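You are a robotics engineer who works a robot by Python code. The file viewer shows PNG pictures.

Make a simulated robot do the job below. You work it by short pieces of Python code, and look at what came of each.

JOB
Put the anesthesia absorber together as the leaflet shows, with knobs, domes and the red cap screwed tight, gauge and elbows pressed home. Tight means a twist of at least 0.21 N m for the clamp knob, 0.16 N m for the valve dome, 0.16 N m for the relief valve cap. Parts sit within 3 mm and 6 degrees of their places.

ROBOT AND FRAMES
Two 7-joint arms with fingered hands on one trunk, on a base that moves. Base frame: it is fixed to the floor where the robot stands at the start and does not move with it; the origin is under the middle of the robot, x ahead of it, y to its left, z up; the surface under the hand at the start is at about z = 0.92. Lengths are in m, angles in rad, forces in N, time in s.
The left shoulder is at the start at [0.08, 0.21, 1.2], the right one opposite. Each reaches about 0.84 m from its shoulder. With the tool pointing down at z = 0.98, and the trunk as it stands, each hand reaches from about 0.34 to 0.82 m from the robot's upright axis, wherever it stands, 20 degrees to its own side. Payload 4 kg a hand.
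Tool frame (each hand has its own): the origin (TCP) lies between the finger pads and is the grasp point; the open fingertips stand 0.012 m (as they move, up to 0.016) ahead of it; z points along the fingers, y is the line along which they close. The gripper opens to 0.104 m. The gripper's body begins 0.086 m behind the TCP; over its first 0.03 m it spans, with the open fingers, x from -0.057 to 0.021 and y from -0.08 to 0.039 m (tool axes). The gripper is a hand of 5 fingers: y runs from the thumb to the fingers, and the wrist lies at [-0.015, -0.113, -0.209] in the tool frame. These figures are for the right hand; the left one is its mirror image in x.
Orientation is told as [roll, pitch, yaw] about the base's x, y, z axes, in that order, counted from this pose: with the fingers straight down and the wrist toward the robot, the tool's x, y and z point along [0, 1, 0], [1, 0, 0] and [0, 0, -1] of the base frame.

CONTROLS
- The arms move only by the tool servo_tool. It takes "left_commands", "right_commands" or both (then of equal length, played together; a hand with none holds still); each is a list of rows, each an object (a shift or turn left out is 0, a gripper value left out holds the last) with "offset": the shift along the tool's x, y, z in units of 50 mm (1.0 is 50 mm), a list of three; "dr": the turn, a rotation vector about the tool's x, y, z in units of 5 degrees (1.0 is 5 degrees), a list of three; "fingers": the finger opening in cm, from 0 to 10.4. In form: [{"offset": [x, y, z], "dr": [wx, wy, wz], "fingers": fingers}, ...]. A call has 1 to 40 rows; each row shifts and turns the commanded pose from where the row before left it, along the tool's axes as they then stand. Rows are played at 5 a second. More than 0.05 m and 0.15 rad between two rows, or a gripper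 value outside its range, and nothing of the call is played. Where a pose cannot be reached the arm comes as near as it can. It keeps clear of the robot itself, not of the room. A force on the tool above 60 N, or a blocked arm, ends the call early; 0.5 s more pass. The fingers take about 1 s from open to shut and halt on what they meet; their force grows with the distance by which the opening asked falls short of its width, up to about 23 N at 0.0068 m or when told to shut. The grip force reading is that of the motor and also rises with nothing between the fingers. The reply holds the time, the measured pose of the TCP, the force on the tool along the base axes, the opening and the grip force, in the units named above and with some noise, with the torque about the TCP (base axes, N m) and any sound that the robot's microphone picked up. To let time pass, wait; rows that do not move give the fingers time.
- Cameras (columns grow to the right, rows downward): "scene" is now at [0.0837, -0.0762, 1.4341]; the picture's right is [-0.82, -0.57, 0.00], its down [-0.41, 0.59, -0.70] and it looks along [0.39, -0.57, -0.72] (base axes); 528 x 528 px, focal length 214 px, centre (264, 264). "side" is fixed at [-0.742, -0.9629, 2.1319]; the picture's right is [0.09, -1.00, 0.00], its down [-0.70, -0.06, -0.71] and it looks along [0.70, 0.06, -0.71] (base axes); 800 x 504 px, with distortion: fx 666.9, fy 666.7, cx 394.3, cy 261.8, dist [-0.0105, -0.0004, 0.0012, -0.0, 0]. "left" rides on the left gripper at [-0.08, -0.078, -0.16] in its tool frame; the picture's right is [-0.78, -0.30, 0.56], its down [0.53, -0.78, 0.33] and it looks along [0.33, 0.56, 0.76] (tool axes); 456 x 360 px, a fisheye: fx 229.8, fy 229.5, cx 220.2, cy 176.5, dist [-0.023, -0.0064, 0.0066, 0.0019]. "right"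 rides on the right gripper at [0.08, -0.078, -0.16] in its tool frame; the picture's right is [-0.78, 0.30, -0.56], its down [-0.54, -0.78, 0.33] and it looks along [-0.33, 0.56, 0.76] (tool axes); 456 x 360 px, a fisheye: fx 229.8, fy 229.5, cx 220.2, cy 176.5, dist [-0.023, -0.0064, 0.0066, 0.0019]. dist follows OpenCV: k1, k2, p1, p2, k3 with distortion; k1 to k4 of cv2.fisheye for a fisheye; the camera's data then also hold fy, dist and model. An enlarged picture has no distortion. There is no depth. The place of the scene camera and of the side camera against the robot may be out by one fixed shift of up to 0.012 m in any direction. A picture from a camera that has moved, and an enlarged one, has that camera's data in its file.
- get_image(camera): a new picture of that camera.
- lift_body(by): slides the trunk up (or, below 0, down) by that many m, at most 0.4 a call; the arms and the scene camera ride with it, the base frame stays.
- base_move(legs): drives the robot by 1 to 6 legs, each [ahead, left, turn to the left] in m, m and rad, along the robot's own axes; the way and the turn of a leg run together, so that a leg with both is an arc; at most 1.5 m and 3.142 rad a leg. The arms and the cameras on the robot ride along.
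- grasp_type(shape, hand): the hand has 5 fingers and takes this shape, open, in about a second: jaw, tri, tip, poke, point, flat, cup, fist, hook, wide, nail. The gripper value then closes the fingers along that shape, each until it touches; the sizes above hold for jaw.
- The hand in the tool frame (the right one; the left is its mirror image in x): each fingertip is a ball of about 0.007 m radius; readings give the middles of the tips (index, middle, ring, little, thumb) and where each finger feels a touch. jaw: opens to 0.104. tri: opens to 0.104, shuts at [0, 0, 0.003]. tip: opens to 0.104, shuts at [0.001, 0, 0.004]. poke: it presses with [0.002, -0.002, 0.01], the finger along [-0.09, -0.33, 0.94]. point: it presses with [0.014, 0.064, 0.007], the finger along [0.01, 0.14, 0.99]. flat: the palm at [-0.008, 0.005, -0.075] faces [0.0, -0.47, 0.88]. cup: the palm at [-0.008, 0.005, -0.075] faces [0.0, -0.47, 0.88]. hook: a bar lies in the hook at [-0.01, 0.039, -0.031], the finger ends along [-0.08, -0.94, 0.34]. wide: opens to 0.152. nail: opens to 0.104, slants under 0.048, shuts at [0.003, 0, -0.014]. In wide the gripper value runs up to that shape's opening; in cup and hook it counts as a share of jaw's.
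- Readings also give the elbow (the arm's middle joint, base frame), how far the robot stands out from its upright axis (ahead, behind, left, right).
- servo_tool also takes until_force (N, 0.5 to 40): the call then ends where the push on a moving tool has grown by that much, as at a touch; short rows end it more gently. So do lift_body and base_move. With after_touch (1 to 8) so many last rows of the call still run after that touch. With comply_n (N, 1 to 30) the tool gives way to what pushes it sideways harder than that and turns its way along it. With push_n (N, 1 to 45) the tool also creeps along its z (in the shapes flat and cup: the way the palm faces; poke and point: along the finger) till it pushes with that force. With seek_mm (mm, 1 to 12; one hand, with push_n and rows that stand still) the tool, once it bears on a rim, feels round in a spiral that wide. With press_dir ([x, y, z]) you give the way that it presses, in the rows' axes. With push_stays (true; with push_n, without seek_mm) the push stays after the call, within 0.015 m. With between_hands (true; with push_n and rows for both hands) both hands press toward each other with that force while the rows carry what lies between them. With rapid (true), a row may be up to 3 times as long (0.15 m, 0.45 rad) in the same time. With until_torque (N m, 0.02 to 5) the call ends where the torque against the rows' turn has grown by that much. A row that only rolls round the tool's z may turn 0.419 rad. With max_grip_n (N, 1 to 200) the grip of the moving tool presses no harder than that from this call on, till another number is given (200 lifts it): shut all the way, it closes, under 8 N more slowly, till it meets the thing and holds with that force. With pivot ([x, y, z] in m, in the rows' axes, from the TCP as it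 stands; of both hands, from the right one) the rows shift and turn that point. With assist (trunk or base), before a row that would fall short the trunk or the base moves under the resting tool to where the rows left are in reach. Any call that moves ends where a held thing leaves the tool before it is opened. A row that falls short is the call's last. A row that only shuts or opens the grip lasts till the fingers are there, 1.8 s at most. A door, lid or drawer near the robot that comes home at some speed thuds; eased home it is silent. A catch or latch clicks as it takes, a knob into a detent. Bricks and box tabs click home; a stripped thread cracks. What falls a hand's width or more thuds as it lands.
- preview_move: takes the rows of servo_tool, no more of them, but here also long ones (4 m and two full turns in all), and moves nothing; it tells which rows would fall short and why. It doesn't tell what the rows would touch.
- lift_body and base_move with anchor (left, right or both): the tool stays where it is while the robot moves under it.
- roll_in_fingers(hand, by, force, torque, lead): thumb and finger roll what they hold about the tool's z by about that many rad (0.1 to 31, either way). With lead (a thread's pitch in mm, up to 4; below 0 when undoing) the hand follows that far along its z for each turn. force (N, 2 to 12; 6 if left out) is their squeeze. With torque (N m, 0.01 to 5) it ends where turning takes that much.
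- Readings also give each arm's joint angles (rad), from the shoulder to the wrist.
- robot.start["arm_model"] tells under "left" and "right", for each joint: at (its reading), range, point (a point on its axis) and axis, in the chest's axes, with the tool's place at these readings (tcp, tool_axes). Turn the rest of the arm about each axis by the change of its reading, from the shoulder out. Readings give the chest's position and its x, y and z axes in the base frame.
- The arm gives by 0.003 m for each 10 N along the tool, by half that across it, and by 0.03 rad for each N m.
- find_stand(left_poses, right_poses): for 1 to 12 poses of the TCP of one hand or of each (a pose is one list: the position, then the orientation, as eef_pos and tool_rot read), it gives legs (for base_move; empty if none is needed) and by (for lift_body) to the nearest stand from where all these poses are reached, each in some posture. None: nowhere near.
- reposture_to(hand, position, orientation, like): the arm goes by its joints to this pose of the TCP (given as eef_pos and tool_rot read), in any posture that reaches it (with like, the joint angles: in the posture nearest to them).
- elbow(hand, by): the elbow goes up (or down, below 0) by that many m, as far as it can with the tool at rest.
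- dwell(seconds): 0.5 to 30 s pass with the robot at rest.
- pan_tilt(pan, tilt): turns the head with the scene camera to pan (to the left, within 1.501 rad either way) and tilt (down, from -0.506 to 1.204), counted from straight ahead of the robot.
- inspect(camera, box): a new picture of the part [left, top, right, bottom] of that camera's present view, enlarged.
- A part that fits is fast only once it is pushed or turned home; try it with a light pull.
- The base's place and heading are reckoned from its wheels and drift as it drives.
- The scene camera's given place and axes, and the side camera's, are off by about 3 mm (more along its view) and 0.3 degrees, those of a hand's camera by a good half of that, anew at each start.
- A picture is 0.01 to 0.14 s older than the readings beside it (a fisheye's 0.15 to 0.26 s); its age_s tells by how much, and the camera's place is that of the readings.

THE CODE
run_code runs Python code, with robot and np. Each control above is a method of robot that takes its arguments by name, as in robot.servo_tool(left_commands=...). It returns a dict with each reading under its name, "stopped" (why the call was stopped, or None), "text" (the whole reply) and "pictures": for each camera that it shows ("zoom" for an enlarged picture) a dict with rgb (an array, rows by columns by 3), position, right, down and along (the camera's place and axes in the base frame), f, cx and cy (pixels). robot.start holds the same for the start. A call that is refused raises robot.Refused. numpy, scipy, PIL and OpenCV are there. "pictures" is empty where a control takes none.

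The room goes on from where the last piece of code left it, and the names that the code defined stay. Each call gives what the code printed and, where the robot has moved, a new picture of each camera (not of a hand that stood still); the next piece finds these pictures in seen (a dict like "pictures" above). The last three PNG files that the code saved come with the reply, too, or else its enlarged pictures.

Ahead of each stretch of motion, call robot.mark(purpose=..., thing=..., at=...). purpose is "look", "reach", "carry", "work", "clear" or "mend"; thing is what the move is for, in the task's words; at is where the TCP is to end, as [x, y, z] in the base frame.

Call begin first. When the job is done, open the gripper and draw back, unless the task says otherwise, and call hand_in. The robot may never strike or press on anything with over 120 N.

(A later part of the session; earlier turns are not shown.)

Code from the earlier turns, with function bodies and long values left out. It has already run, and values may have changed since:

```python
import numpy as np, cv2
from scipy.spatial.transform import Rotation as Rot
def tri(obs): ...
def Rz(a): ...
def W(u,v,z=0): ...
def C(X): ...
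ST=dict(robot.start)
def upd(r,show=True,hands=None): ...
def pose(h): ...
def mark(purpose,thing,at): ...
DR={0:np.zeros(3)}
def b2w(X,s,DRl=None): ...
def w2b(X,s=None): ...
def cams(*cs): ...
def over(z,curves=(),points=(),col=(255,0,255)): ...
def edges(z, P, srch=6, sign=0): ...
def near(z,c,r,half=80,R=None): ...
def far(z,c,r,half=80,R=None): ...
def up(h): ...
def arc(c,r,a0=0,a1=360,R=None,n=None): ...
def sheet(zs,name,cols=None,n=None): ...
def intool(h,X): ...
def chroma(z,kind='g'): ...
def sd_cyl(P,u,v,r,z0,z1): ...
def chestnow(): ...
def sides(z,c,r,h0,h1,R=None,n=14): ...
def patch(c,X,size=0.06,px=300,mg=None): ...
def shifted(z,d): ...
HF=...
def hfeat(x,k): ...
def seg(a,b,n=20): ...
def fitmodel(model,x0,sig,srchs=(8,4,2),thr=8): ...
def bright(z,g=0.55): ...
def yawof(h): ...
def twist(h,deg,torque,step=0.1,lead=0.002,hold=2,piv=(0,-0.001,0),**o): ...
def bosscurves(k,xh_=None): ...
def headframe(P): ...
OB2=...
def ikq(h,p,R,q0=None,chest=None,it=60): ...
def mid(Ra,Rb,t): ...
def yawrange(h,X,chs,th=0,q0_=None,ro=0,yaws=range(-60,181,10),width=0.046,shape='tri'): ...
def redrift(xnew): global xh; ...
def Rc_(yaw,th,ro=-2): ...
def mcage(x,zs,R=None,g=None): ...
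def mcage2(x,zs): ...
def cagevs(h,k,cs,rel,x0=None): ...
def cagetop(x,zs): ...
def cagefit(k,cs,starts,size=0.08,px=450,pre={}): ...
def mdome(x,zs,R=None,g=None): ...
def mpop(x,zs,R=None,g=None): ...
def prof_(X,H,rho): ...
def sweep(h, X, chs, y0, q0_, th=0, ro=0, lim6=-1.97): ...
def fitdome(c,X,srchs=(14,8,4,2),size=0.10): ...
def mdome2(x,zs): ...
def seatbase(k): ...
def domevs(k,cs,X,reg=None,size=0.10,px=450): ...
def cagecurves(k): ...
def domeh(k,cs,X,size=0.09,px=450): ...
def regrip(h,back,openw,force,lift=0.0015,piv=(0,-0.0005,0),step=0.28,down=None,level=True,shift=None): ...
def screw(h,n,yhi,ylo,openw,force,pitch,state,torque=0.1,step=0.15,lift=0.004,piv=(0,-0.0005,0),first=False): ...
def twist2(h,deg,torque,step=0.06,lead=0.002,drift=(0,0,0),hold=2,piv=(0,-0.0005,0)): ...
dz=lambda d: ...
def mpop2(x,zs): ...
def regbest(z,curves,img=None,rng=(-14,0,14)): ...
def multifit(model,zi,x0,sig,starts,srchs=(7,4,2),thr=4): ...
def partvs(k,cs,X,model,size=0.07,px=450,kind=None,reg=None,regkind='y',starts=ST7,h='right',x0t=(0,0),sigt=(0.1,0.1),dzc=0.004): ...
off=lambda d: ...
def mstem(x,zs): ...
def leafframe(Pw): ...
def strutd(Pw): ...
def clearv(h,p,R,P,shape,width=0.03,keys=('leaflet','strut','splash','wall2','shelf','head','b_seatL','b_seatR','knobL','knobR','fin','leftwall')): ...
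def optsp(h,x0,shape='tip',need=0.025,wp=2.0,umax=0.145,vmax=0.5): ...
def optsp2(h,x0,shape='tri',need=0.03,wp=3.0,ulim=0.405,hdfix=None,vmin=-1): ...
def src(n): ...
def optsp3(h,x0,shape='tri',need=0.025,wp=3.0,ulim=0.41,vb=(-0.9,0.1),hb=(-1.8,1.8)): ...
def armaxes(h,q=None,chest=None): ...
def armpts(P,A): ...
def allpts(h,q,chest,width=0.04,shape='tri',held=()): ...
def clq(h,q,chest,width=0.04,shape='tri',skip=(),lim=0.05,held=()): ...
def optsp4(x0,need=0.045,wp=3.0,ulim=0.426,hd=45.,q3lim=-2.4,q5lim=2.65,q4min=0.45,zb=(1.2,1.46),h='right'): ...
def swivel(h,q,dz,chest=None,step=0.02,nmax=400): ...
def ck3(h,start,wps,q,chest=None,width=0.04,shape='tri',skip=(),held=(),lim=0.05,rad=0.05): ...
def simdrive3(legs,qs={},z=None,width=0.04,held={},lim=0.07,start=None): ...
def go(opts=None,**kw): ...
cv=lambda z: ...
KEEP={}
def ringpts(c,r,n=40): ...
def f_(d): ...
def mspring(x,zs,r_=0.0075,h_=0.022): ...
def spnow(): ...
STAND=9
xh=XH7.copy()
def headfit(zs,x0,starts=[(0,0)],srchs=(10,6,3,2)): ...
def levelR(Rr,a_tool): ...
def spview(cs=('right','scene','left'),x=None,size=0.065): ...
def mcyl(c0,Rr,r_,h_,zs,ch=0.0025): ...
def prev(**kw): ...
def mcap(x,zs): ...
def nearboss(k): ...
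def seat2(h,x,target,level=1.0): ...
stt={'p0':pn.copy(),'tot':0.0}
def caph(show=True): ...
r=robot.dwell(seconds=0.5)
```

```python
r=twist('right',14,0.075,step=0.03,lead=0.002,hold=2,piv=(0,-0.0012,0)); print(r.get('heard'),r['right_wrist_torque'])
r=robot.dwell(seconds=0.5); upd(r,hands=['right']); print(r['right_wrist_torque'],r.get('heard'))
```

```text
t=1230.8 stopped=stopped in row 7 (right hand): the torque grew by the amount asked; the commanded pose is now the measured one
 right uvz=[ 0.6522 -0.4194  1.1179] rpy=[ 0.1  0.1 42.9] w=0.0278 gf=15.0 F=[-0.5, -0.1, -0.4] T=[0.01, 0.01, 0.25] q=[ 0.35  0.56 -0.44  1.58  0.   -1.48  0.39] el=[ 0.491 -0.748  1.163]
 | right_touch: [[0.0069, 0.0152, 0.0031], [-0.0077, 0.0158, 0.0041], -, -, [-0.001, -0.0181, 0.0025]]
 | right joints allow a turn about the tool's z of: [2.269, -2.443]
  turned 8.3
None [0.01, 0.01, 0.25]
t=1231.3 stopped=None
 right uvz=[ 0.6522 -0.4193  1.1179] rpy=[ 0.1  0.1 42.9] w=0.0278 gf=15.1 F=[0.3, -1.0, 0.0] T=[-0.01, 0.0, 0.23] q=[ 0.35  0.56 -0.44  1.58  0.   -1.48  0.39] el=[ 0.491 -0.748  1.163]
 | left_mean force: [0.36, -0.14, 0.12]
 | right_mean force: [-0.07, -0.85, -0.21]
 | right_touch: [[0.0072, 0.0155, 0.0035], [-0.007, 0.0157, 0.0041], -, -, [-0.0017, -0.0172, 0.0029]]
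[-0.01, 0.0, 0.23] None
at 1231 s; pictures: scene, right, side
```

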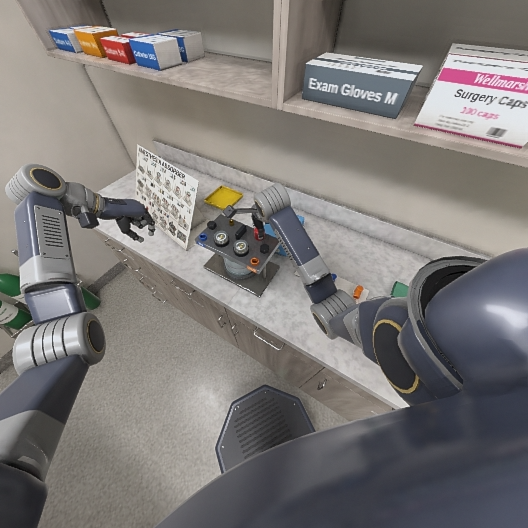

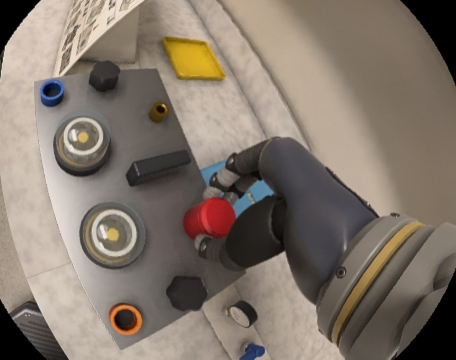

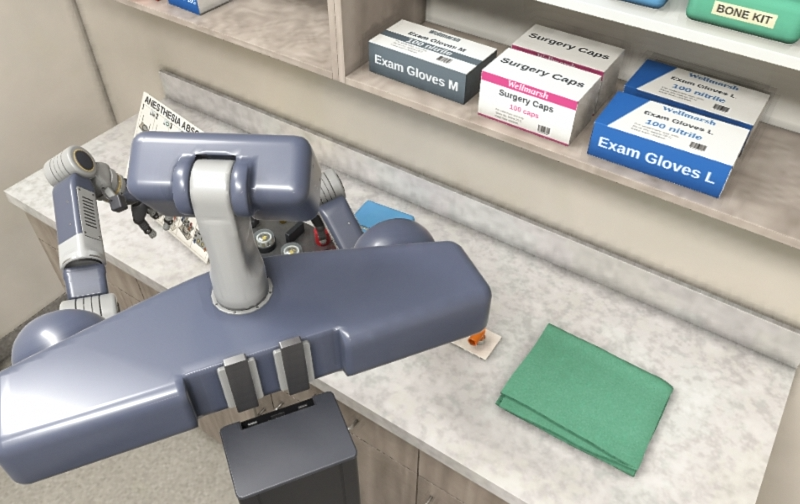

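```python
cams('right','scene','left','side')
g9=w2b(W(0.716,-0.617,0.96))
GZ=[KEEP['gauge'][0],KEEP['gauge'][2],patch('right',g9,0.11,500),patch('left',g9,0.11,500)]
sheet(GZ,'g2.png',2,500)
print([ (z['cam'],z['rgb'].shape) for z in GZ], GZ[0].keys())
```

```text
[('right', (500, 500, 3)), ('scene', (500, 500, 3)), ('right', (500, 500, 3)), ('left', (500, 500, 3))] dict_keys(['position', 'right', 'down', 'along', 'f', 'cx', 'cy', 'age_s', 'rgb', 'cam', 'stand', 'tool', 'base', 'cam0', 'raw', 'fixed'])
at 1231 s; pictures: g2.png
```

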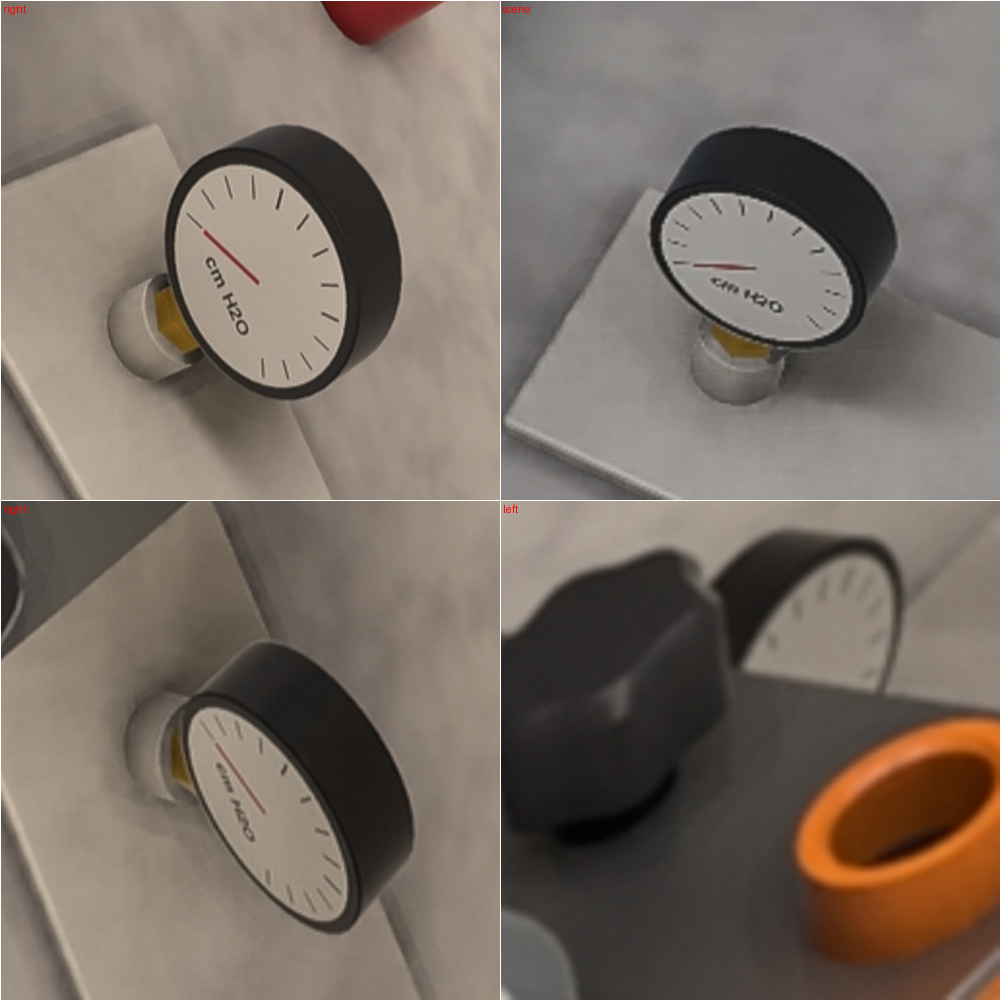

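```python
def gR(yaw,a=0,b=0):
    # columns: right (seen from the front), back, up ; yaw, a (about u), b (about v) in rad, counter frame
    return Rot.from_rotvec(W(a,b,0)).as_matrix()@Rz(yaw)@np.c_[W(0,-1,0),W(1,0,0),[0,0,1]]
def gcurves(z,c,Rg_,G):
    r_,t_,rf,ch=G; A=np.c_[Rg_[:,0],Rg_[:,2],-Rg_[:,1]]; fr=c+A[:,2]*t_/2; bk=c-A[:,2]*t_/2
    return [arc(fr,rf,0,360,R=A,n=70),near(z,bk,r_-ch,75,R=A),far(z,fr,r_-ch,75,R=A)]+sides(z,c,r_,-t_/2+0.002,t_/2-0.002,R=A,n=8)
c0=tri([(GZ[0],(258,283)),(GZ[1],(755-500,268))]); print(c0); cw=b2w(c0[0],7); print(C(cw))
def gm(y):
    out=[]
    for i,z in enumerate(GZ[:3]):
        s=z['stand']; zs_=shifted(z,y[9+2*i:11+2*i]); out+=[(zs_,P_) for P_ in gcurves(z,w2b(y[:3],s),gR(y[3]-DR[s][2],0,y[4]),y[5:9])]
    return out
y0=np.r_[cw+W(0.009,0,0),0,0,0.026,0.018,0.023,0.0005,np.zeros(6)]
yg,q=fitmodel(gm,y0,[0.005]*3+[0.2,0.1,0.003,0.004,0.003,0.0005]+[8]*6,srchs=(22,14,8,4,2),thr=4); print(C(yg[:3]),np.degrees(yg[3:5]),yg[5:],q)
M=gm(yg); sheet([over(M[5*i][0],[P_ for _,P_ in M[5*i:5*i+5]],col=(0,255,255)) for i in range(3)],'g2.png',3,500)
```

```text
(array([ 0.3215, -0.8846,  0.9755]), [0.001, 0.001])
[ 0.7028 -0.6222  0.9755]
[ 0.7169 -0.622   0.9712] [ 0.3294 -0.0284] [ 0.0246  0.0202  0.0221  0.0024  2.1282  3.9128 -6.4095 -3.9723 -0.5832 -1.2441] (431, 0.21)
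at 1231 s; pictures: g2.png
```

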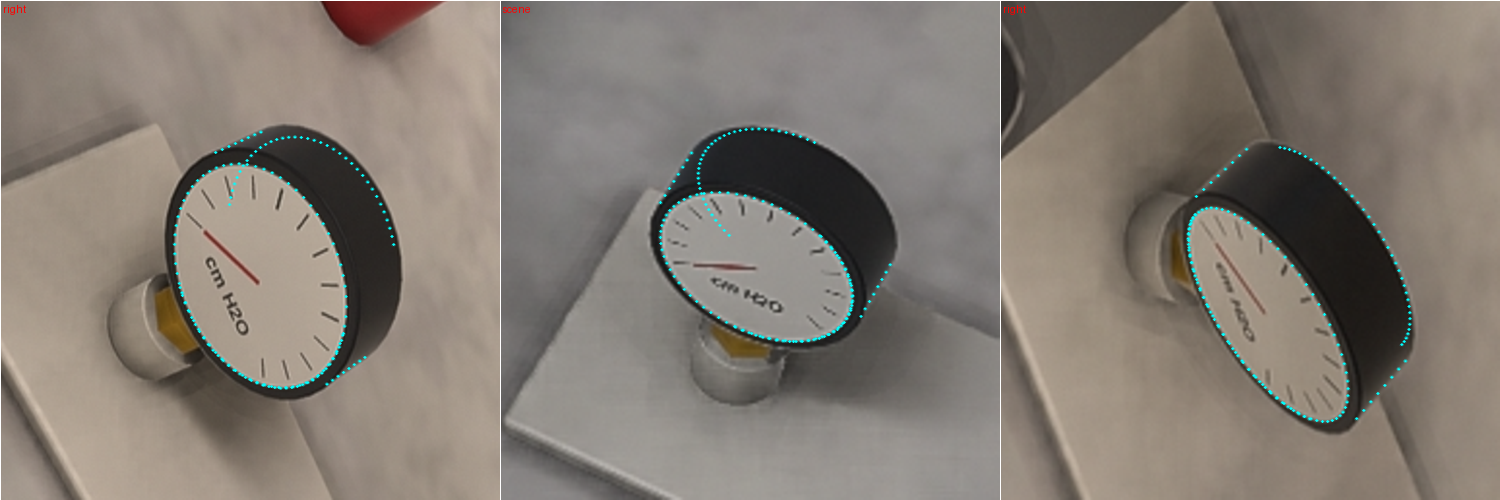

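```python
def cframe(z,c,a):
    d=np.array(z['position'])-c; e1=d-a*(d@a); D=np.linalg.norm(e1); e1/=D; return e1,np.cross(a,e1),D
def carc(z,c,a,r_,mid_deg,half,n=None):
    e1,e2,_=cframe(z,c,a); t=np.radians(np.linspace(mid_deg-half,mid_deg+half,n or max(6,int(half/2.5)))); return c+r_*(np.outer(np.cos(t),e1)+np.outer(np.sin(t),e2))
def csides(z,c,a,r_,t0,t1,n=8):
    e1,e2,D=cframe(z,c,a); th=np.arccos(r_/D); return [seg(c+a*t0+r_*(np.cos(th)*e1+s*np.sin(th)*e2),c+a*t1+r_*(np.cos(th)*e1+s*np.sin(th)*e2),n) for s in (1,-1)]
def gcurves(z,c,Rg_,G):
    r_,t_,rf,ch=G; a=-Rg_[:,1]; fr=c+a*t_/2; bk=c-a*t_/2; front=(np.array(z['position'])-c)@a>0
    if not front: fr,bk,a=bk,fr,-a
    return ([carc(z,fr,a,rf,0,178,70)] if front else [])+[carc(z,bk+a*ch,a,r_,0,72),carc(z,fr-a*ch,a,r_,180,72)]+csides(z,c,a,r_,-t_/2+0.002,t_/2-0.002)
y0=np.r_[yg[:3],0,0,0.0246,0.018,0.0221,0.001,np.zeros(6)]
yg,q=fitmodel(gm,y0,[0.005]*3+[0.2,0.1,0.003,0.004,0.003,0.001]+[8]*6,srchs=(14,8,4,2),thr=4); print(C(yg[:3]),np.degrees(yg[3:5]),yg[5:],q)
M=gm(yg); ims=[]
for i in range(3):
    z=M[5*i][0]; s=z['stand']; cc=w2b(yg[:3],s)
    ims.append(over(over(z,[P_ for _,P_ in M[5*i:5*i+5]],col=(0,255,255)),[ringpts(np.r_[cc[:2],0.925],0.0115),ringpts(np.r_[cc[:2],0.937],0.0115),seg(cc,np.r_[cc[:2],0.925],10)]))
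sheet(ims,'g2.png',3,500)
```

```text
[ 0.7169 -0.6218  0.9711] [0.2546 0.1516] [ 0.0247  0.0203  0.0221  0.002   3.6019  4.8707 -4.9701 -3.9005  0.5099 -0.3785] (397, 0.22)
at 1231 s; pictures: g2.png
```

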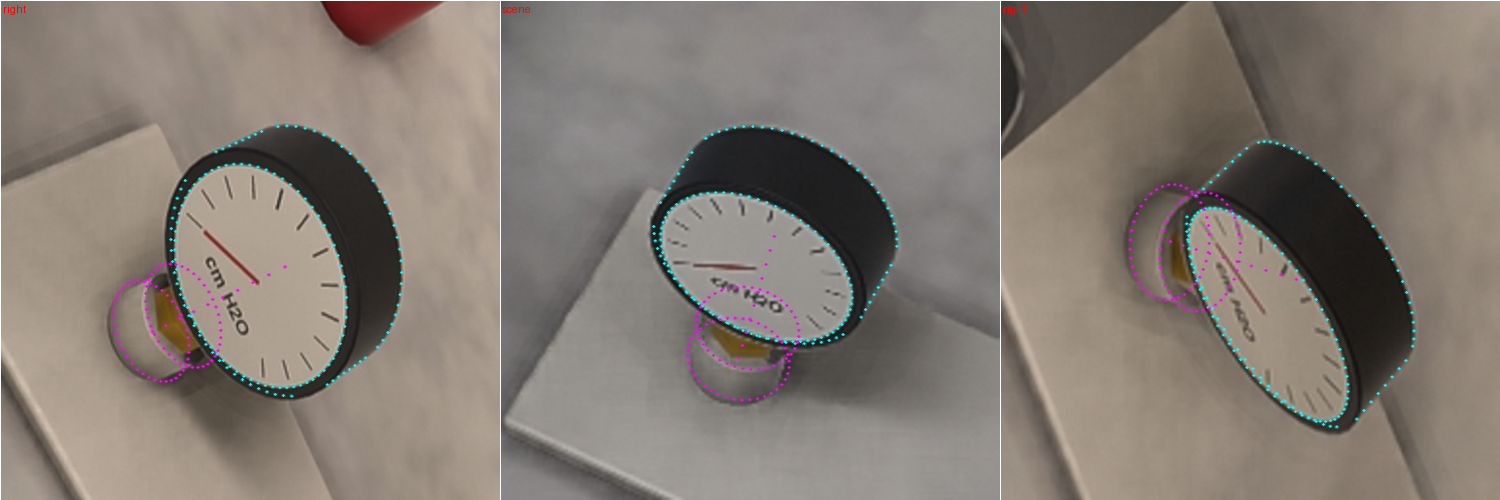

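```python
def gcurves(z,c,Rg_,G):
    r_,t_,rf,ch=G; a=-Rg_[:,1]; fr=c+a*t_/2; bk=c-a*t_/2; front=(np.array(z['position'])-c)@a>0
    if not front: fr,bk,a=bk,fr,-a
    return ([carc(z,fr,a,rf,0,178,70)] if front else [])+[carc(z,bk+a*ch,a,r_,0,72)]+csides(z,c,a,r_,-t_/2+0.002,t_/2-0.002)
y0=yg.copy(); y0[8]=0.001; y0[6]=0.019
yg,q=fitmodel(gm,y0,[0.005]*3+[0.2,0.1,0.003,0.004,0.003,0.0002]+[8]*6,srchs=(8,4,2),thr=4); print(C(yg[:3]),np.degrees(yg[3:5]),yg[5:9],q)
GG=yg[5:9].copy(); gc=w2b(yg[:3]); gyaw=yg[3]-DR[STAND][2]; print(C(gc),np.degrees(gyaw))
OB2['capon']=lambda P:sd_cyl(headframe(P),HF['apl'][0],HF['apl'][1],0.0175,0,0.036); OB2.pop('redcap',None)
gb=hfeat(xh,'gauge'); qn=np.array(ST['right_joint angles'])
def Rty(yaw,t,pit=0): return Rc_(yaw,0,0)@Rot.from_rotvec([np.radians(pit),0,0]).as_matrix()@Rot.from_rotvec([0,np.radians(t),0]).as_matrix()
for t in (-10,0,10,20,30):
    Rg=Rty(np.degrees(gyaw),t); Rp=Rty(np.degrees(xh[5]),t); print('tilt',t,'x axis z %.2f'%Rg[2,0])
    for nm_,X,R__ in (('pick',gc+up(0.005),Rg),('home',gb+up(0.039),Rp),('hover',gb+up(0.07),Rp)):
        q,e=ikq('right',X-R__[:,2]*0.0035,R__,qn); print('  ',nm_,q.round(2),'%.4f'%e,clq('right',q,chestnow(),0.04,skip=('gauge','can'),lim=0.03))
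```

```text
[ 0.7163 -0.6217  0.971 ] [0.3322 0.2191] [0.0248 0.0192 0.0221 0.001 ] (342, 0.22)
[ 0.7331 -0.5966  0.971 ] 2.449106326853425
tilt -10 x axis z -0.17
   pick [ 0.54  0.27 -0.38  1.44 -0.48 -1.36  0.8 ] 0.0000 {'head': (0.018, 'camera'), 'knobR': (0.006, 'camera'), 'capon': (0.027, 'camera')}
   home [-0.16  1.22 -0.4   0.47 -0.29 -1.63  1.21] 0.0000 {}
   hover [-0.16  1.26 -0.4   0.51 -0.29 -1.68  1.17] 0.0000 {}
tilt 0 x axis z 0.00
   pick [ 0.6   0.19 -0.33  1.53 -0.37 -1.23  0.77] 0.0000 {}
   home [-0.09  1.07 -0.38  0.78 -0.29 -1.62  1.24] 0.0000 {}
   hover [-0.09  1.11 -0.37  0.81 -0.28 -1.68  1.21] 0.0000 {}
tilt 10 x axis z 0.17
   pick [ 0.66  0.11 -0.27  1.59 -0.23 -1.08  0.71] 0.0000 {}
   home [-0.03  0.93 -0.36  1.01 -0.28 -1.56  1.29] 0.0000 {}
   hover [-0.03  0.98 -0.35  1.03 -0.27 -1.62  1.26] 0.0000 {}
tilt 20 x axis z 0.34
   pick [ 0.71  0.04 -0.21  1.61 -0.03 -0.94  0.61] 0.0000 {}
   home [ 0.01  0.81 -0.33  1.18 -0.27 -1.45  1.34] 0.0000 {}
   hover [ 0.01  0.86 -0.33  1.2  -0.26 -1.52  1.31] 0.0000 {}
tilt 30 x axis z 0.50
   pick [ 0.76 -0.01 -0.14  1.6   0.22 -0.81  0.45] 0.0000 {'elbB': (0.023, 'curl')}
   home [ 0.05  0.69 -0.31  1.31 -0.27 -1.31  1.4 ] 0.0000 {}
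   hover [ 0.04  0.74 -0.3   1.34 -0.25 -1.39  1.37] 0.0000 {}
at 1231 s; pictures: none, as the robot has not moved
```

```python
pn,Rn=pose('right'); Rg=Rty(np.degrees(gyaw),8); pgG=gc+up(0.005)-Rg[:,2]*0.0035; ph=pgG+up(0.042)
wps=[(pn+up(0.036),Rn),(pn+W(0.05,-0.08,0.03),mid(Rn,Rg,0.4)),(ph+W(-0.002,-0.005,0.075),Rg),(ph,Rg)]
q=ck3('right',(pn,Rn),wps,qn,width=0.047,lim=0.04,rad=0.025)
prev(right=wps,v=0.03,w=0.12,rad=0.025); print(ph)
```

```text
right ikerr 0.0000 q [ 0.62  0.16 -0.26  1.69 -0.24 -1.25  0.68] min [ 0.34  0.16 -0.44  1.57 -0.24 -1.61  0.38] max [ 0.62  0.63 -0.25  1.84  0.03 -1.25  0.68] [('capon', (0.006, 'tips', 0.0)), ('knobR', (0.014, 'tips', 0.0)), ('b_apl', (0.014, 'tips', 0.0)), ('gauge', (0.017, 'tips', 0.96)), ('head', (0.018, 'tips', 0.0)), ('can', (0.018, 'tips', 0.0)), ('fin', (0.024, 'tips', 0.0)), ('rodR', (0.035, 'tips', 0.0)), ('b_seatR', (0.036, 'thumb', 0.0))]
every row is in reach
right fingertips at the last pose, as now bent (base frame): [[0.367, -0.88, 1.018], [0.361, -0.897, 1.015], [0.326, -0.908, 1.081], [0.32, -0.919, 1.086], [0.325, -0.87, 1.017]]
[ 0.3474 -0.8794  1.0214]
at 1231 s; pictures: scene, side
```

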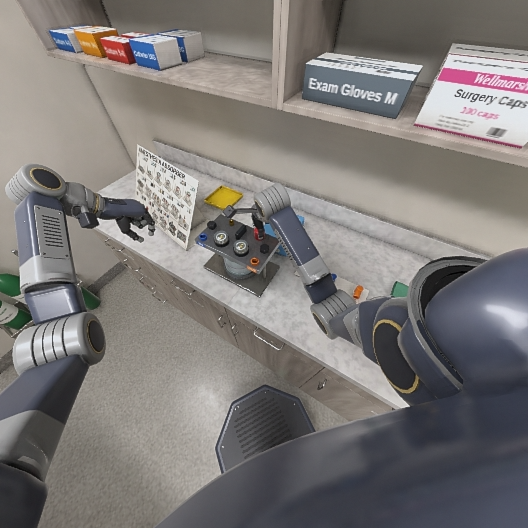

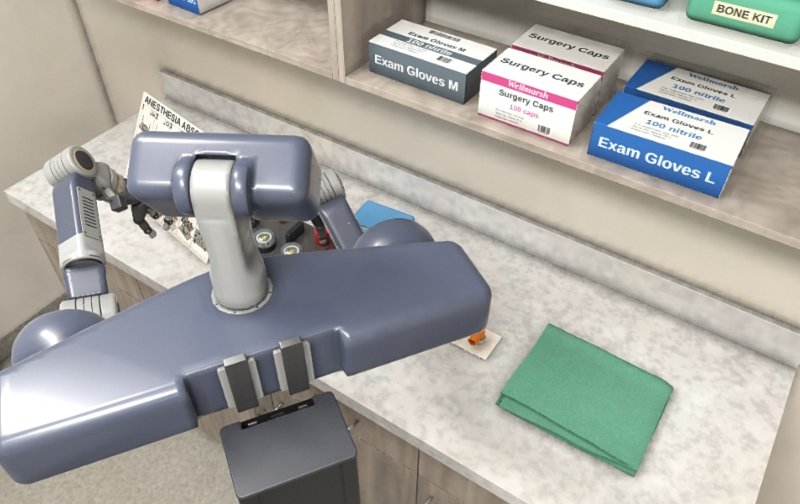

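```python
mark('clear','red cap',pn+up(0.036))
r=robot.servo_tool(right_commands=[{'fingers':4.7}]); upd(r,False); print(ST['right_gripper_width'],r.get('heard'))
mark('reach','gauge',pgG)
go(None,right=wps,v=0.03,w=0.12,rad=0.025,hold=2)
def mgauge(x,zs):  # x: centre(3), tilt about u, tilt about v, yaw
    Rg_=gR(x[5],x[3],x[4]); return [(z,P_) for z in zs for P_ in gcurves(z,x[:3],Rg_,GG)]
cams('right','scene','left')
zz=[patch(c_,gc,0.11,500) for c_ in ('right','scene')]
xg,q=fitmodel(lambda y:mgauge(np.r_[y[:2],0.971,0,0,y[2]],zz[:1]),np.r_[gc[:2],gyaw],[0.005,0.005,0.1],srchs=(14,8,4,2),thr=4); print(C(np.r_[xg[:2],0.971]),np.degrees(xg[2]),q,C(gc))
sheet([over(z,[P_ for _,P_ in mgauge(np.r_[xg[:2],0.971,0,0,xg[2]],[z])],col=(0,255,255)) for z in zz]+[patch('scene',hfeat(xh,'apl'),0.1,500)],'g2.png',3,500)
```

```text
0.0476 None
t=1236.5 stopped=None
 right uvz=[ 0.7329 -0.5968  1.0213] rpy=[ 8.  -0.1  2.5] w=0.0476 gf=0.0 F=[-0.2, 0.2, 0.0] T=[0.0, 0.02, 0.0] q=[ 0.59  0.15 -0.22  1.69 -0.25 -1.23  0.68] el=[ 0.396 -0.826  1.129]
 | left_mean force: [0.24, -0.24, 0.08]
 | right_mean force: [0.46, 0.08, -0.06]
 | right joints allow a turn about the tool's z of: [2.793, -3.665]
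   right err uvz mm [-0.2  0.3 -0.1] deg [-0.03 -0.06  0.07]
[ 0.7321 -0.5968  0.971 ] 2.513954424812196 (107, 0.26) [ 0.7331 -0.5966  0.971 ]
at 1237 s; pictures: scene, right, side, g2.png
```

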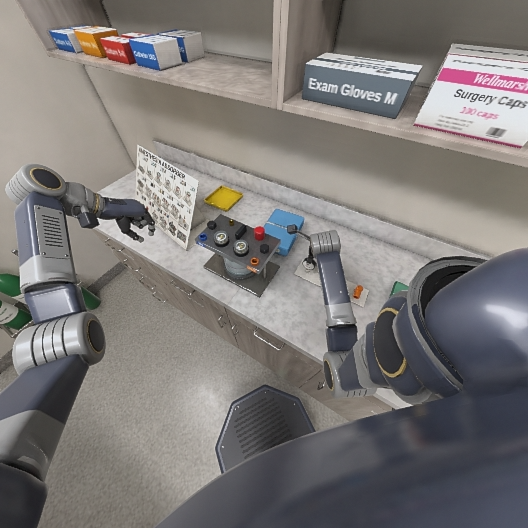

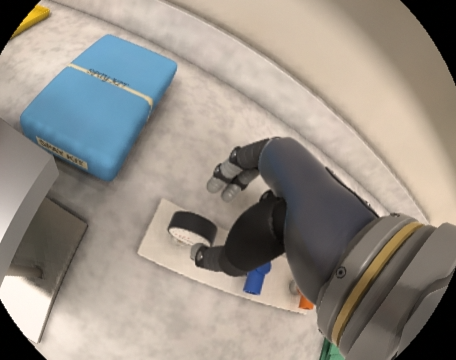

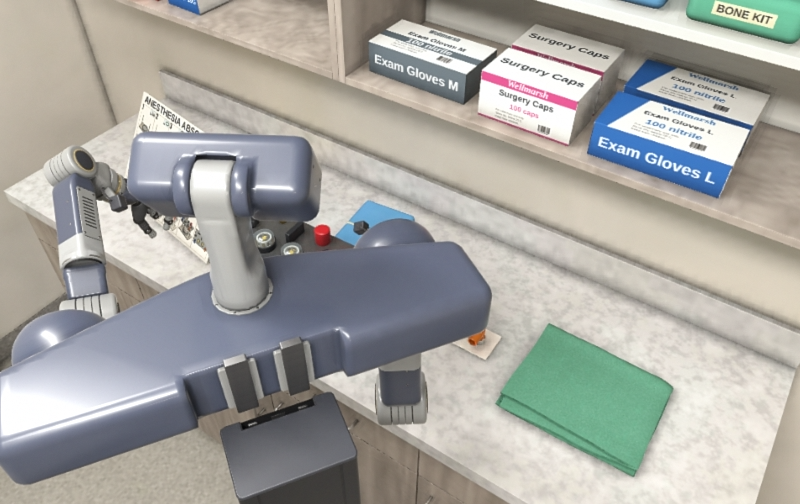

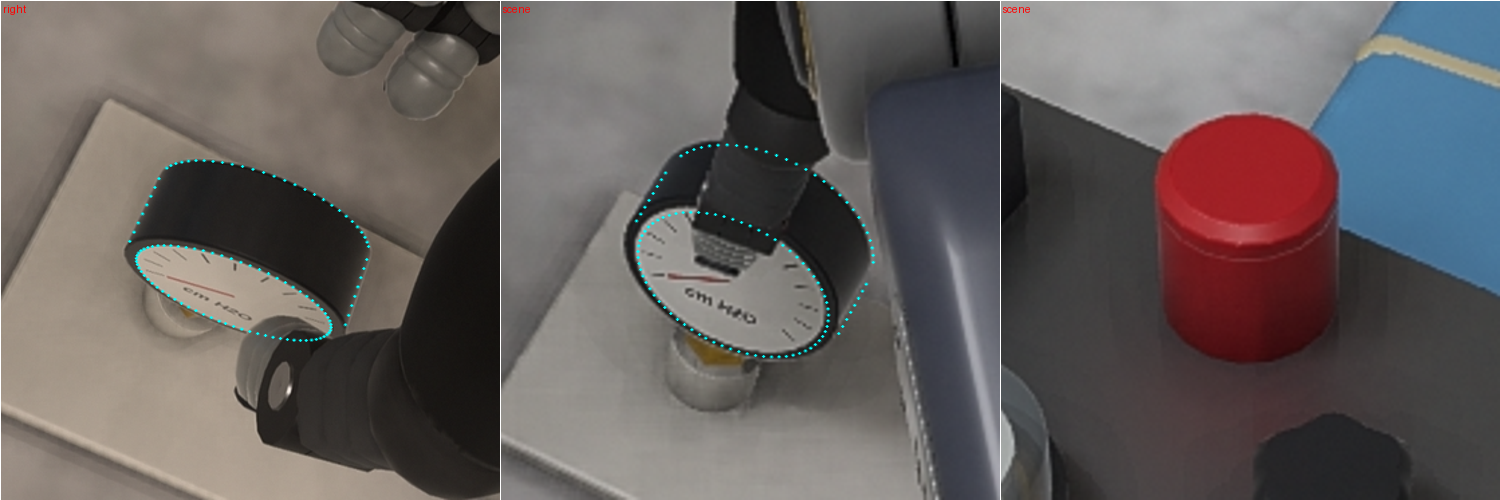

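```python
gc=W(0.7321,-0.5967,0.971); gyaw=np.radians(2.45); Rg=Rty(2.45,8); pgG=gc+up(0.004)-Rg@np.array([0,-0.0008,0.0035])
go({'until_force':3.5},right=[(pgG+up(0.03),Rg),(pgG,Rg)],v=0.009,rad=0.004,fingers=3.8,hold=2)
if ST['stopped'] is None:
    r=robot.servo_tool(right_commands=[{'fingers':0}],max_grip_n=10); upd(r,hands=['right']); print(ST['right_fingertips'])
    gT=intool('right',gc); gRT=pose('right')[1].T@gR(gyaw); print(gT)
    pn,Rn=pose('right'); mark('carry','gauge',hfeat(xh,'gauge')+up(0.042))
    go({'until_force':7},right=[(pn+up(0.035),Rn)],v=0.006,hold=1)
def gnow(T=None,RT_=None):
    p_,R__=pose('right'); Rw=R__@(gRT if RT_ is None else RT_); upv=C(Rw[:,2]); bk=C(Rw[:,1])
    return np.r_[p_+R__@(gT if T is None else T),-upv[1],upv[0],np.arctan2(bk[1],bk[0])]
cams('right','scene','left'); x=gnow()
zz=[patch(c_,x[:3]-up(0.015),0.11,550) for c_ in ('right','scene','left')]
sheet([over(z,[P_ for _,P_ in mgauge(x,[z])]+[seg(x[:3]-up(0.025),x[:3]-up(0.05),6)],col=(0,255,255)) for z in zz],'g2.png',3,550)
```

```text
t=1239.0 stopped=None
 right uvz=[ 0.7343 -0.5975  0.9776] rpy=[ 8.  -0.1  2.5] w=0.0368 gf=0.1 F=[-0.9, 0.5, 0.2] T=[0.02, -0.02, 0.01] q=[ 0.58  0.11 -0.21  1.58 -0.27 -1.09  0.72] el=[ 0.386 -0.829  1.129]
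 | left_mean force: [0.45, 0.18, 0.04]
 | right_mean force: [-0.16, 0.12, -0.23]
 | right joints allow a turn about the tool's z of: [2.618, -3.491]
   right err uvz mm [ 1.4 -0.4 -0.9] deg [-0.03 -0.06  0.07]
t=1240.7 stopped=None
 right uvz=[ 0.7344 -0.5972  0.9776] rpy=[ 8.  -0.1  2.5] w=0.0129 gf=10.0 F=[0.8, 0.4, 0.7] T=[-0.03, 0.02, 0.02] q=[ 0.58  0.11 -0.21  1.58 -0.27 -1.09  0.72] el=[ 0.386 -0.829  1.129]
 | left_mean force: [-0.03, 0.14, 0.17]
 | right_mean force: [-0.26, -0.2, 0.04]
 | right_touch: [[0.0091, 0.0081, 0.0046], [-0.008, 0.0077, 0.0038], -, -, [0.0, -0.0103, 0.0031]]
 | right joints allow a turn about the tool's z of: [2.618, -3.491]
[[0.0084, 0.0134, 0.0042], [-0.0079, 0.0134, 0.0043], [-0.0235, -0.0067, -0.0593], [-0.0363, -0.0057, -0.0655], [0.0004, -0.015, 0.0025]]
[-0.0003 -0.0023  0.0066]
t=1242.8 stopped=None
 right uvz=[ 0.7332 -0.5973  1.0123] rpy=[ 8.  -0.1  2.5] w=0.0129 gf=10.0 F=[-0.5, -0.2, -0.4] T=[-0.01, -0.03, -0.01] q=[ 0.58  0.14 -0.21  1.67 -0.26 -1.21  0.69] el=[ 0.394 -0.826  1.126]
 | right_touch: [[0.0076, 0.0073, 0.004], [-0.0072, 0.0086, 0.0037], -, -, [-0.0003, -0.0105, 0.0025]]
 | right joints allow a turn about the tool's z of: [2.793, -3.665]
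   right err uvz mm [-1.2 -0.1 -0.3] deg [-0.  0. -0.]
at 1243 s; pictures: scene, right, side, g2.png
```

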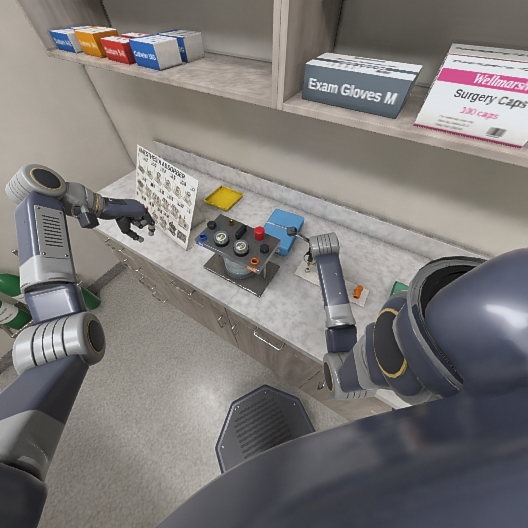

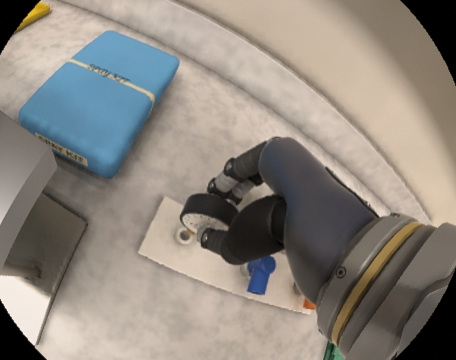

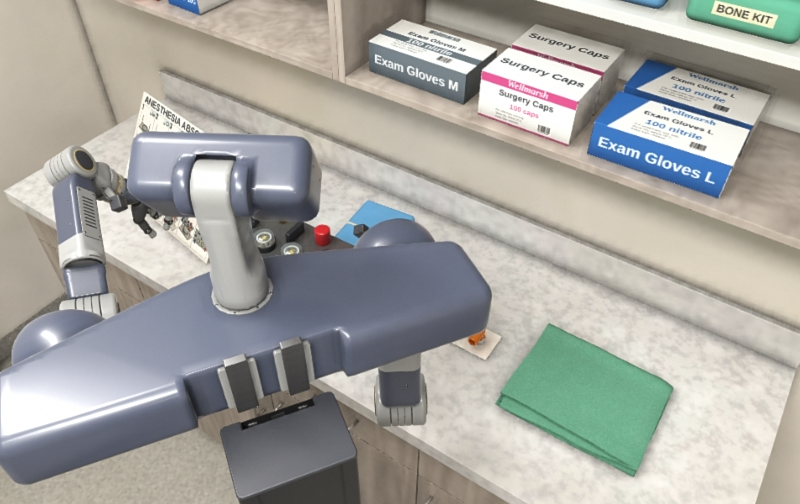

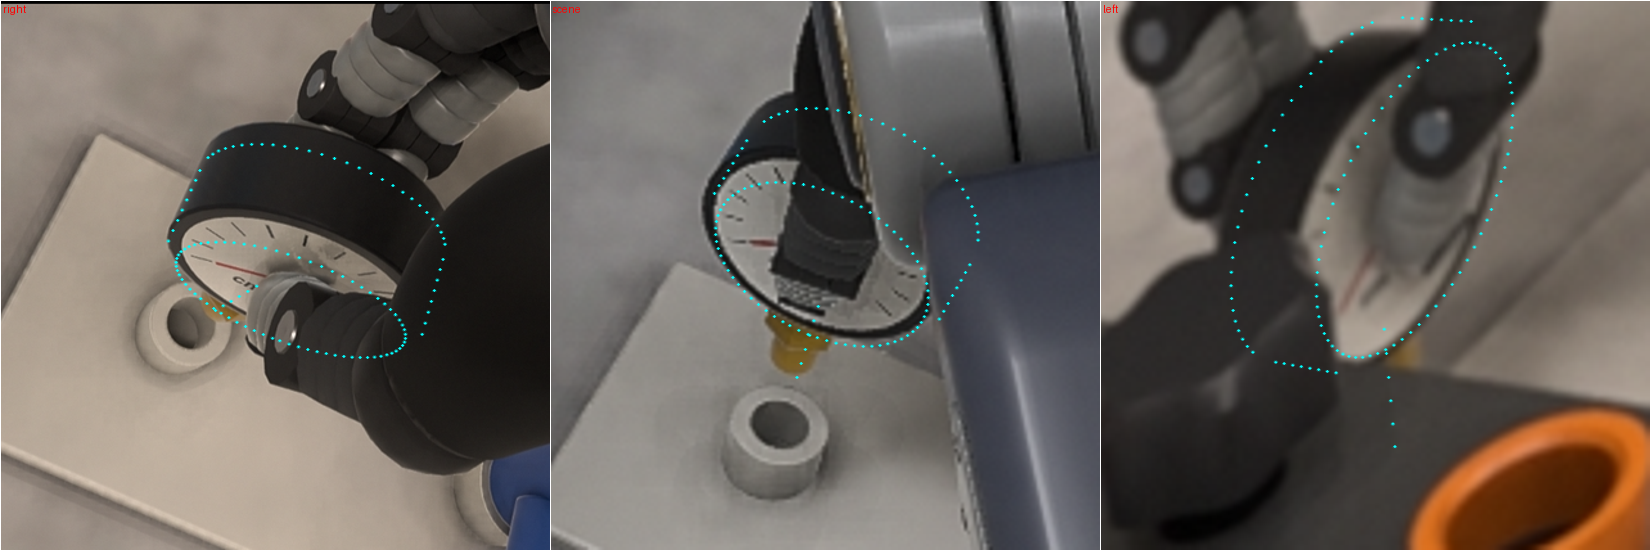

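```python
def gfit(zs,x0,sig=(0.004,0.004,0.004,0.02,0.2,0.1),shift=6,starts=((0,0),),extra=None,srchs=(14,8,4,2),kind=None):
    best=None; n=len(zs)
    def mod(y):
        out=[]
        for i,z in enumerate(zs):
            z2=shifted(z,y[6+2*i:8+2*i]); out+=mgauge(y[:6],[z2])
        return out
    for du,lb in starts:
        y0=np.r_[x0,np.zeros(2*n)]; y0[:3]+=W(du,0,0); y0[4]+=np.radians(lb)
        y,q=fitmodel(mod,y0,list(sig)+[shift]*(2*n),srchs=srchs,thr=4)
        sc=np.concatenate([np.minimum(edges(z,P_,1.5)[2],30) for z,P_ in mod(y)]).mean()
        if best is None or sc>best[0]: best=(sc,y,q)
    y=best[1]; print(C(y[:3]),np.degrees(y[3:6]).round(1),y[6:].round(1),best[2],round(best[0],1)); return y[:6],[shifted(z,y[6+2*i:8+2*i]) for i,z in enumerate(zs)]
xg,z3=gfit(zz,x,starts=[(du,lb) for du in (0,0.002) for lb in (0,5,10,15)])
def gaxis(x): Rg_=gR(x[5],x[3],x[4]); return seg(x[:3]-Rg_[:,2]*0.026,x[:3]-Rg_[:,2]*0.046,6)
sheet([over(z,[P_ for _,P_ in mgauge(xg,[z])]+[gaxis(xg)],col=(0,255,255)) for z in z3],'g2.png',3,550); print(intool('right',xg[:3]))
```

```text
[ 0.7343 -0.5952  1.0056] [-0.   2.8  2. ] [ 4.9  0.8 -1.5 -3.   0.2  3.3] (217, 0.22) 17.1
[0.0011 0.0012 0.0069]
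at 1243 s; pictures: g2.png
```

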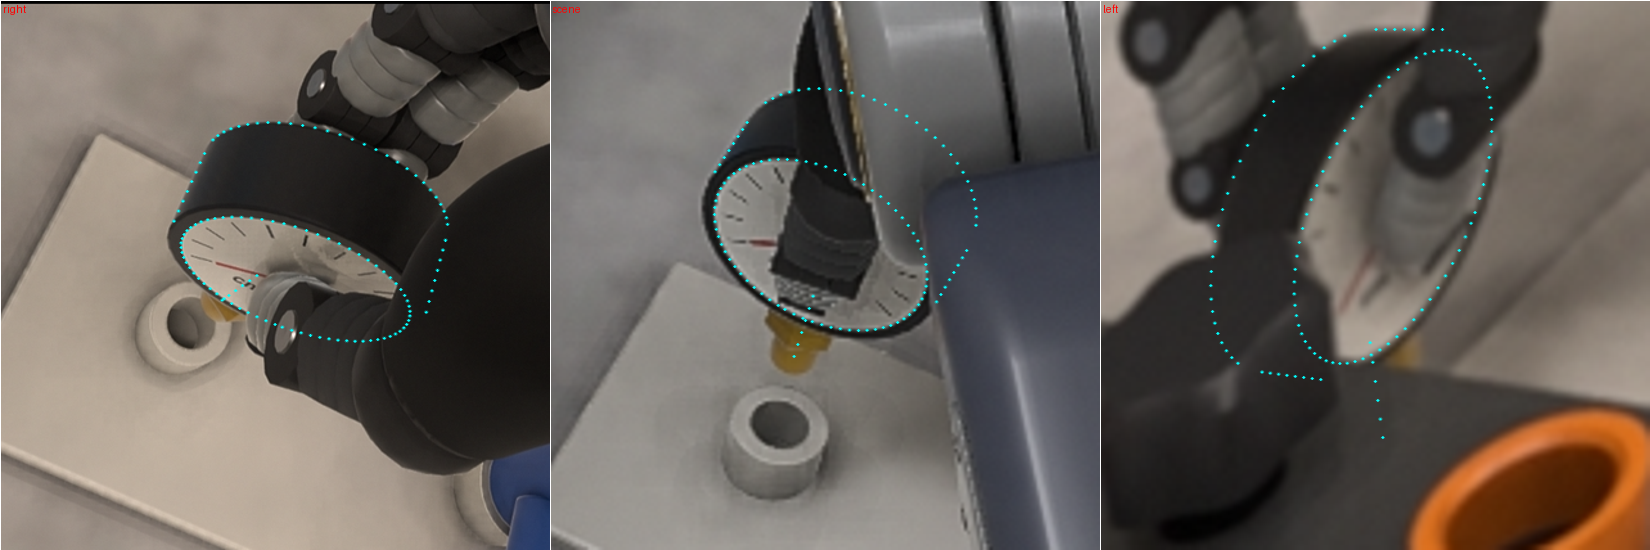

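```python
pn,Rn=pose('right'); gT=intool('right',xg[:3]); gRT=Rn.T@gR(xg[5],xg[3],xg[4]); gb=hfeat(xh,'gauge')
Rp=gR(xh[5])@gRT.T; ph=gb+up(0.054)-Rp@gT
HG=[(gT+gRT@np.array([sx,0,sz]),0.013) for sx,sz in ((0,0),(0.014,0),(-0.014,0),(0,-0.014),(0,0.014),(0.01,-0.01),(-0.01,-0.01))]+[(gT+gRT@np.array([0,0,-0.03]),0.008),(gT+gRT@np.array([0,0,-0.041]),0.005)]
wps=[(pn+W(0.003,0.005,0.09),Rn),(W(0.73,-0.49,1.168),mid(Rn,Rp,0.5)),(W(0.715,-0.35,1.175),Rp),(ph+W(0.004,-0.003,0.016),Rp),(ph,Rp)]
q=ck3('right',(pn,Rn),wps,np.array(ST['right_joint angles']),width=0.016,held=HG,lim=0.045,rad=0.04,skip=('gauge',))
prev(right=wps,v=0.03,w=0.12,rad=0.04); print(ph)
```

```text
right ikerr 0.0000 q [-0.06  0.96 -0.35  1.   -0.33 -1.6   1.26] min [-0.06  0.16 -0.35  1.   -0.33 -1.68  0.65] max [ 0.58  0.98 -0.21  1.79 -0.22 -1.22  1.26] [('b_gauge', (0.008, 'held', 0.97)), ('head', (0.021, 'held', 0.97)), ('can', (0.021, 'held', 0.97)), ('board', (0.034, 'held', 0.0)), ('fin', (0.04, 'held', 0.97)), ('counter', (0.041, 'held', 0.0)), ('knobL', (0.042, 'held', 0.97))]
every row is in reach
right fingertips at the last pose, as now bent (base frame): [[0.431, -0.578, 1.161], [0.424, -0.594, 1.158], [0.394, -0.607, 1.224], [0.388, -0.619, 1.228], [0.403, -0.574, 1.159]]
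[ 0.4154 -0.58    1.1617]
at 1243 s; pictures: scene, side
```

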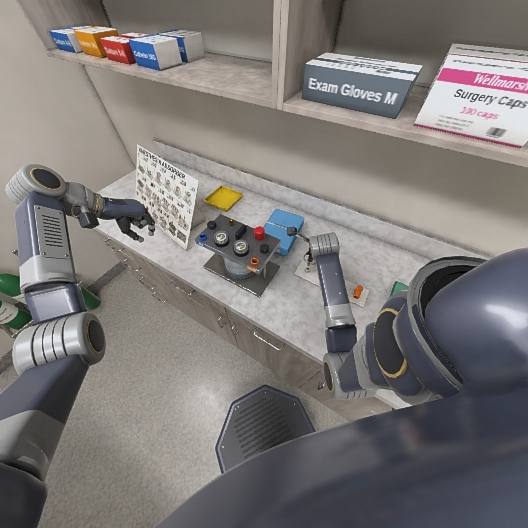

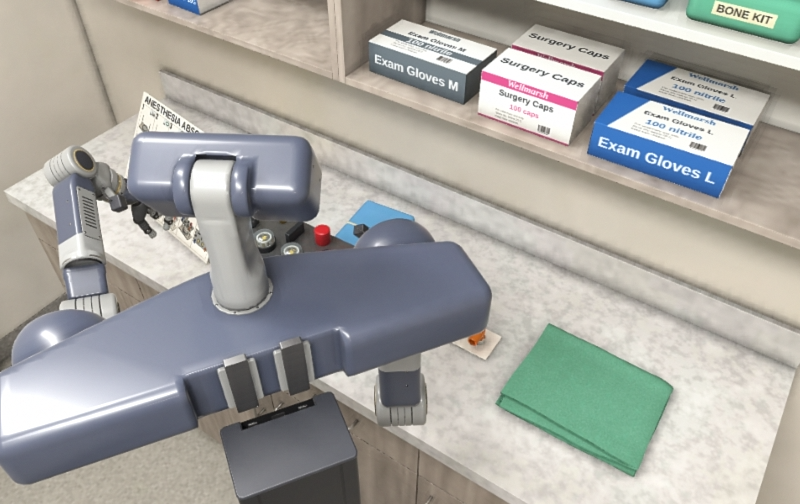

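```python
go(None,right=wps,v=0.03,w=0.12,rad=0.04,hold=3)
cams('right','scene','left','side'); x=gnow()
zz=[patch(c_,x[:3]-up(0.022),0.11,600) for c_ in ('right','scene','left')]
sheet([over(over(bright(z),[P_ for _,P_ in mgauge(x,[z])]+[gaxis(x)]),bosscurves('gauge')(z),col=(0,255,255)) for z in zz],'g2.png',3,600)
```

```text
t=1246.9 stopped=None
 right uvz=[ 0.6469 -0.3035  1.1624] rpy=[ 8.1 -2.9  3.6] w=0.013 gf=9.6 F=[0.7, 0.1, -0.4] T=[-0.02, -0.05, 0.03] q=[-0.04  0.95 -0.38  1.03 -0.32 -1.61  1.27] el=[ 0.49  -0.63   1.243]
 | left_mean force: [0.04, -0.18, -0.01]
 | right_mean force: [-0.02, -0.03, -0.4]
 | right_touch: [[0.0072, 0.009, 0.0035], [-0.0083, 0.0079, 0.0045], -, -, [0.0002, -0.01, 0.0026]]
 | right joints allow a turn about the tool's z of: [0.873, -2.618]
   right err uvz mm [ 0.9 -0.7  0.7] deg [ 0.3  -0.01 -0.07]
at 1247 s; pictures: scene, right, side, g2.png
```

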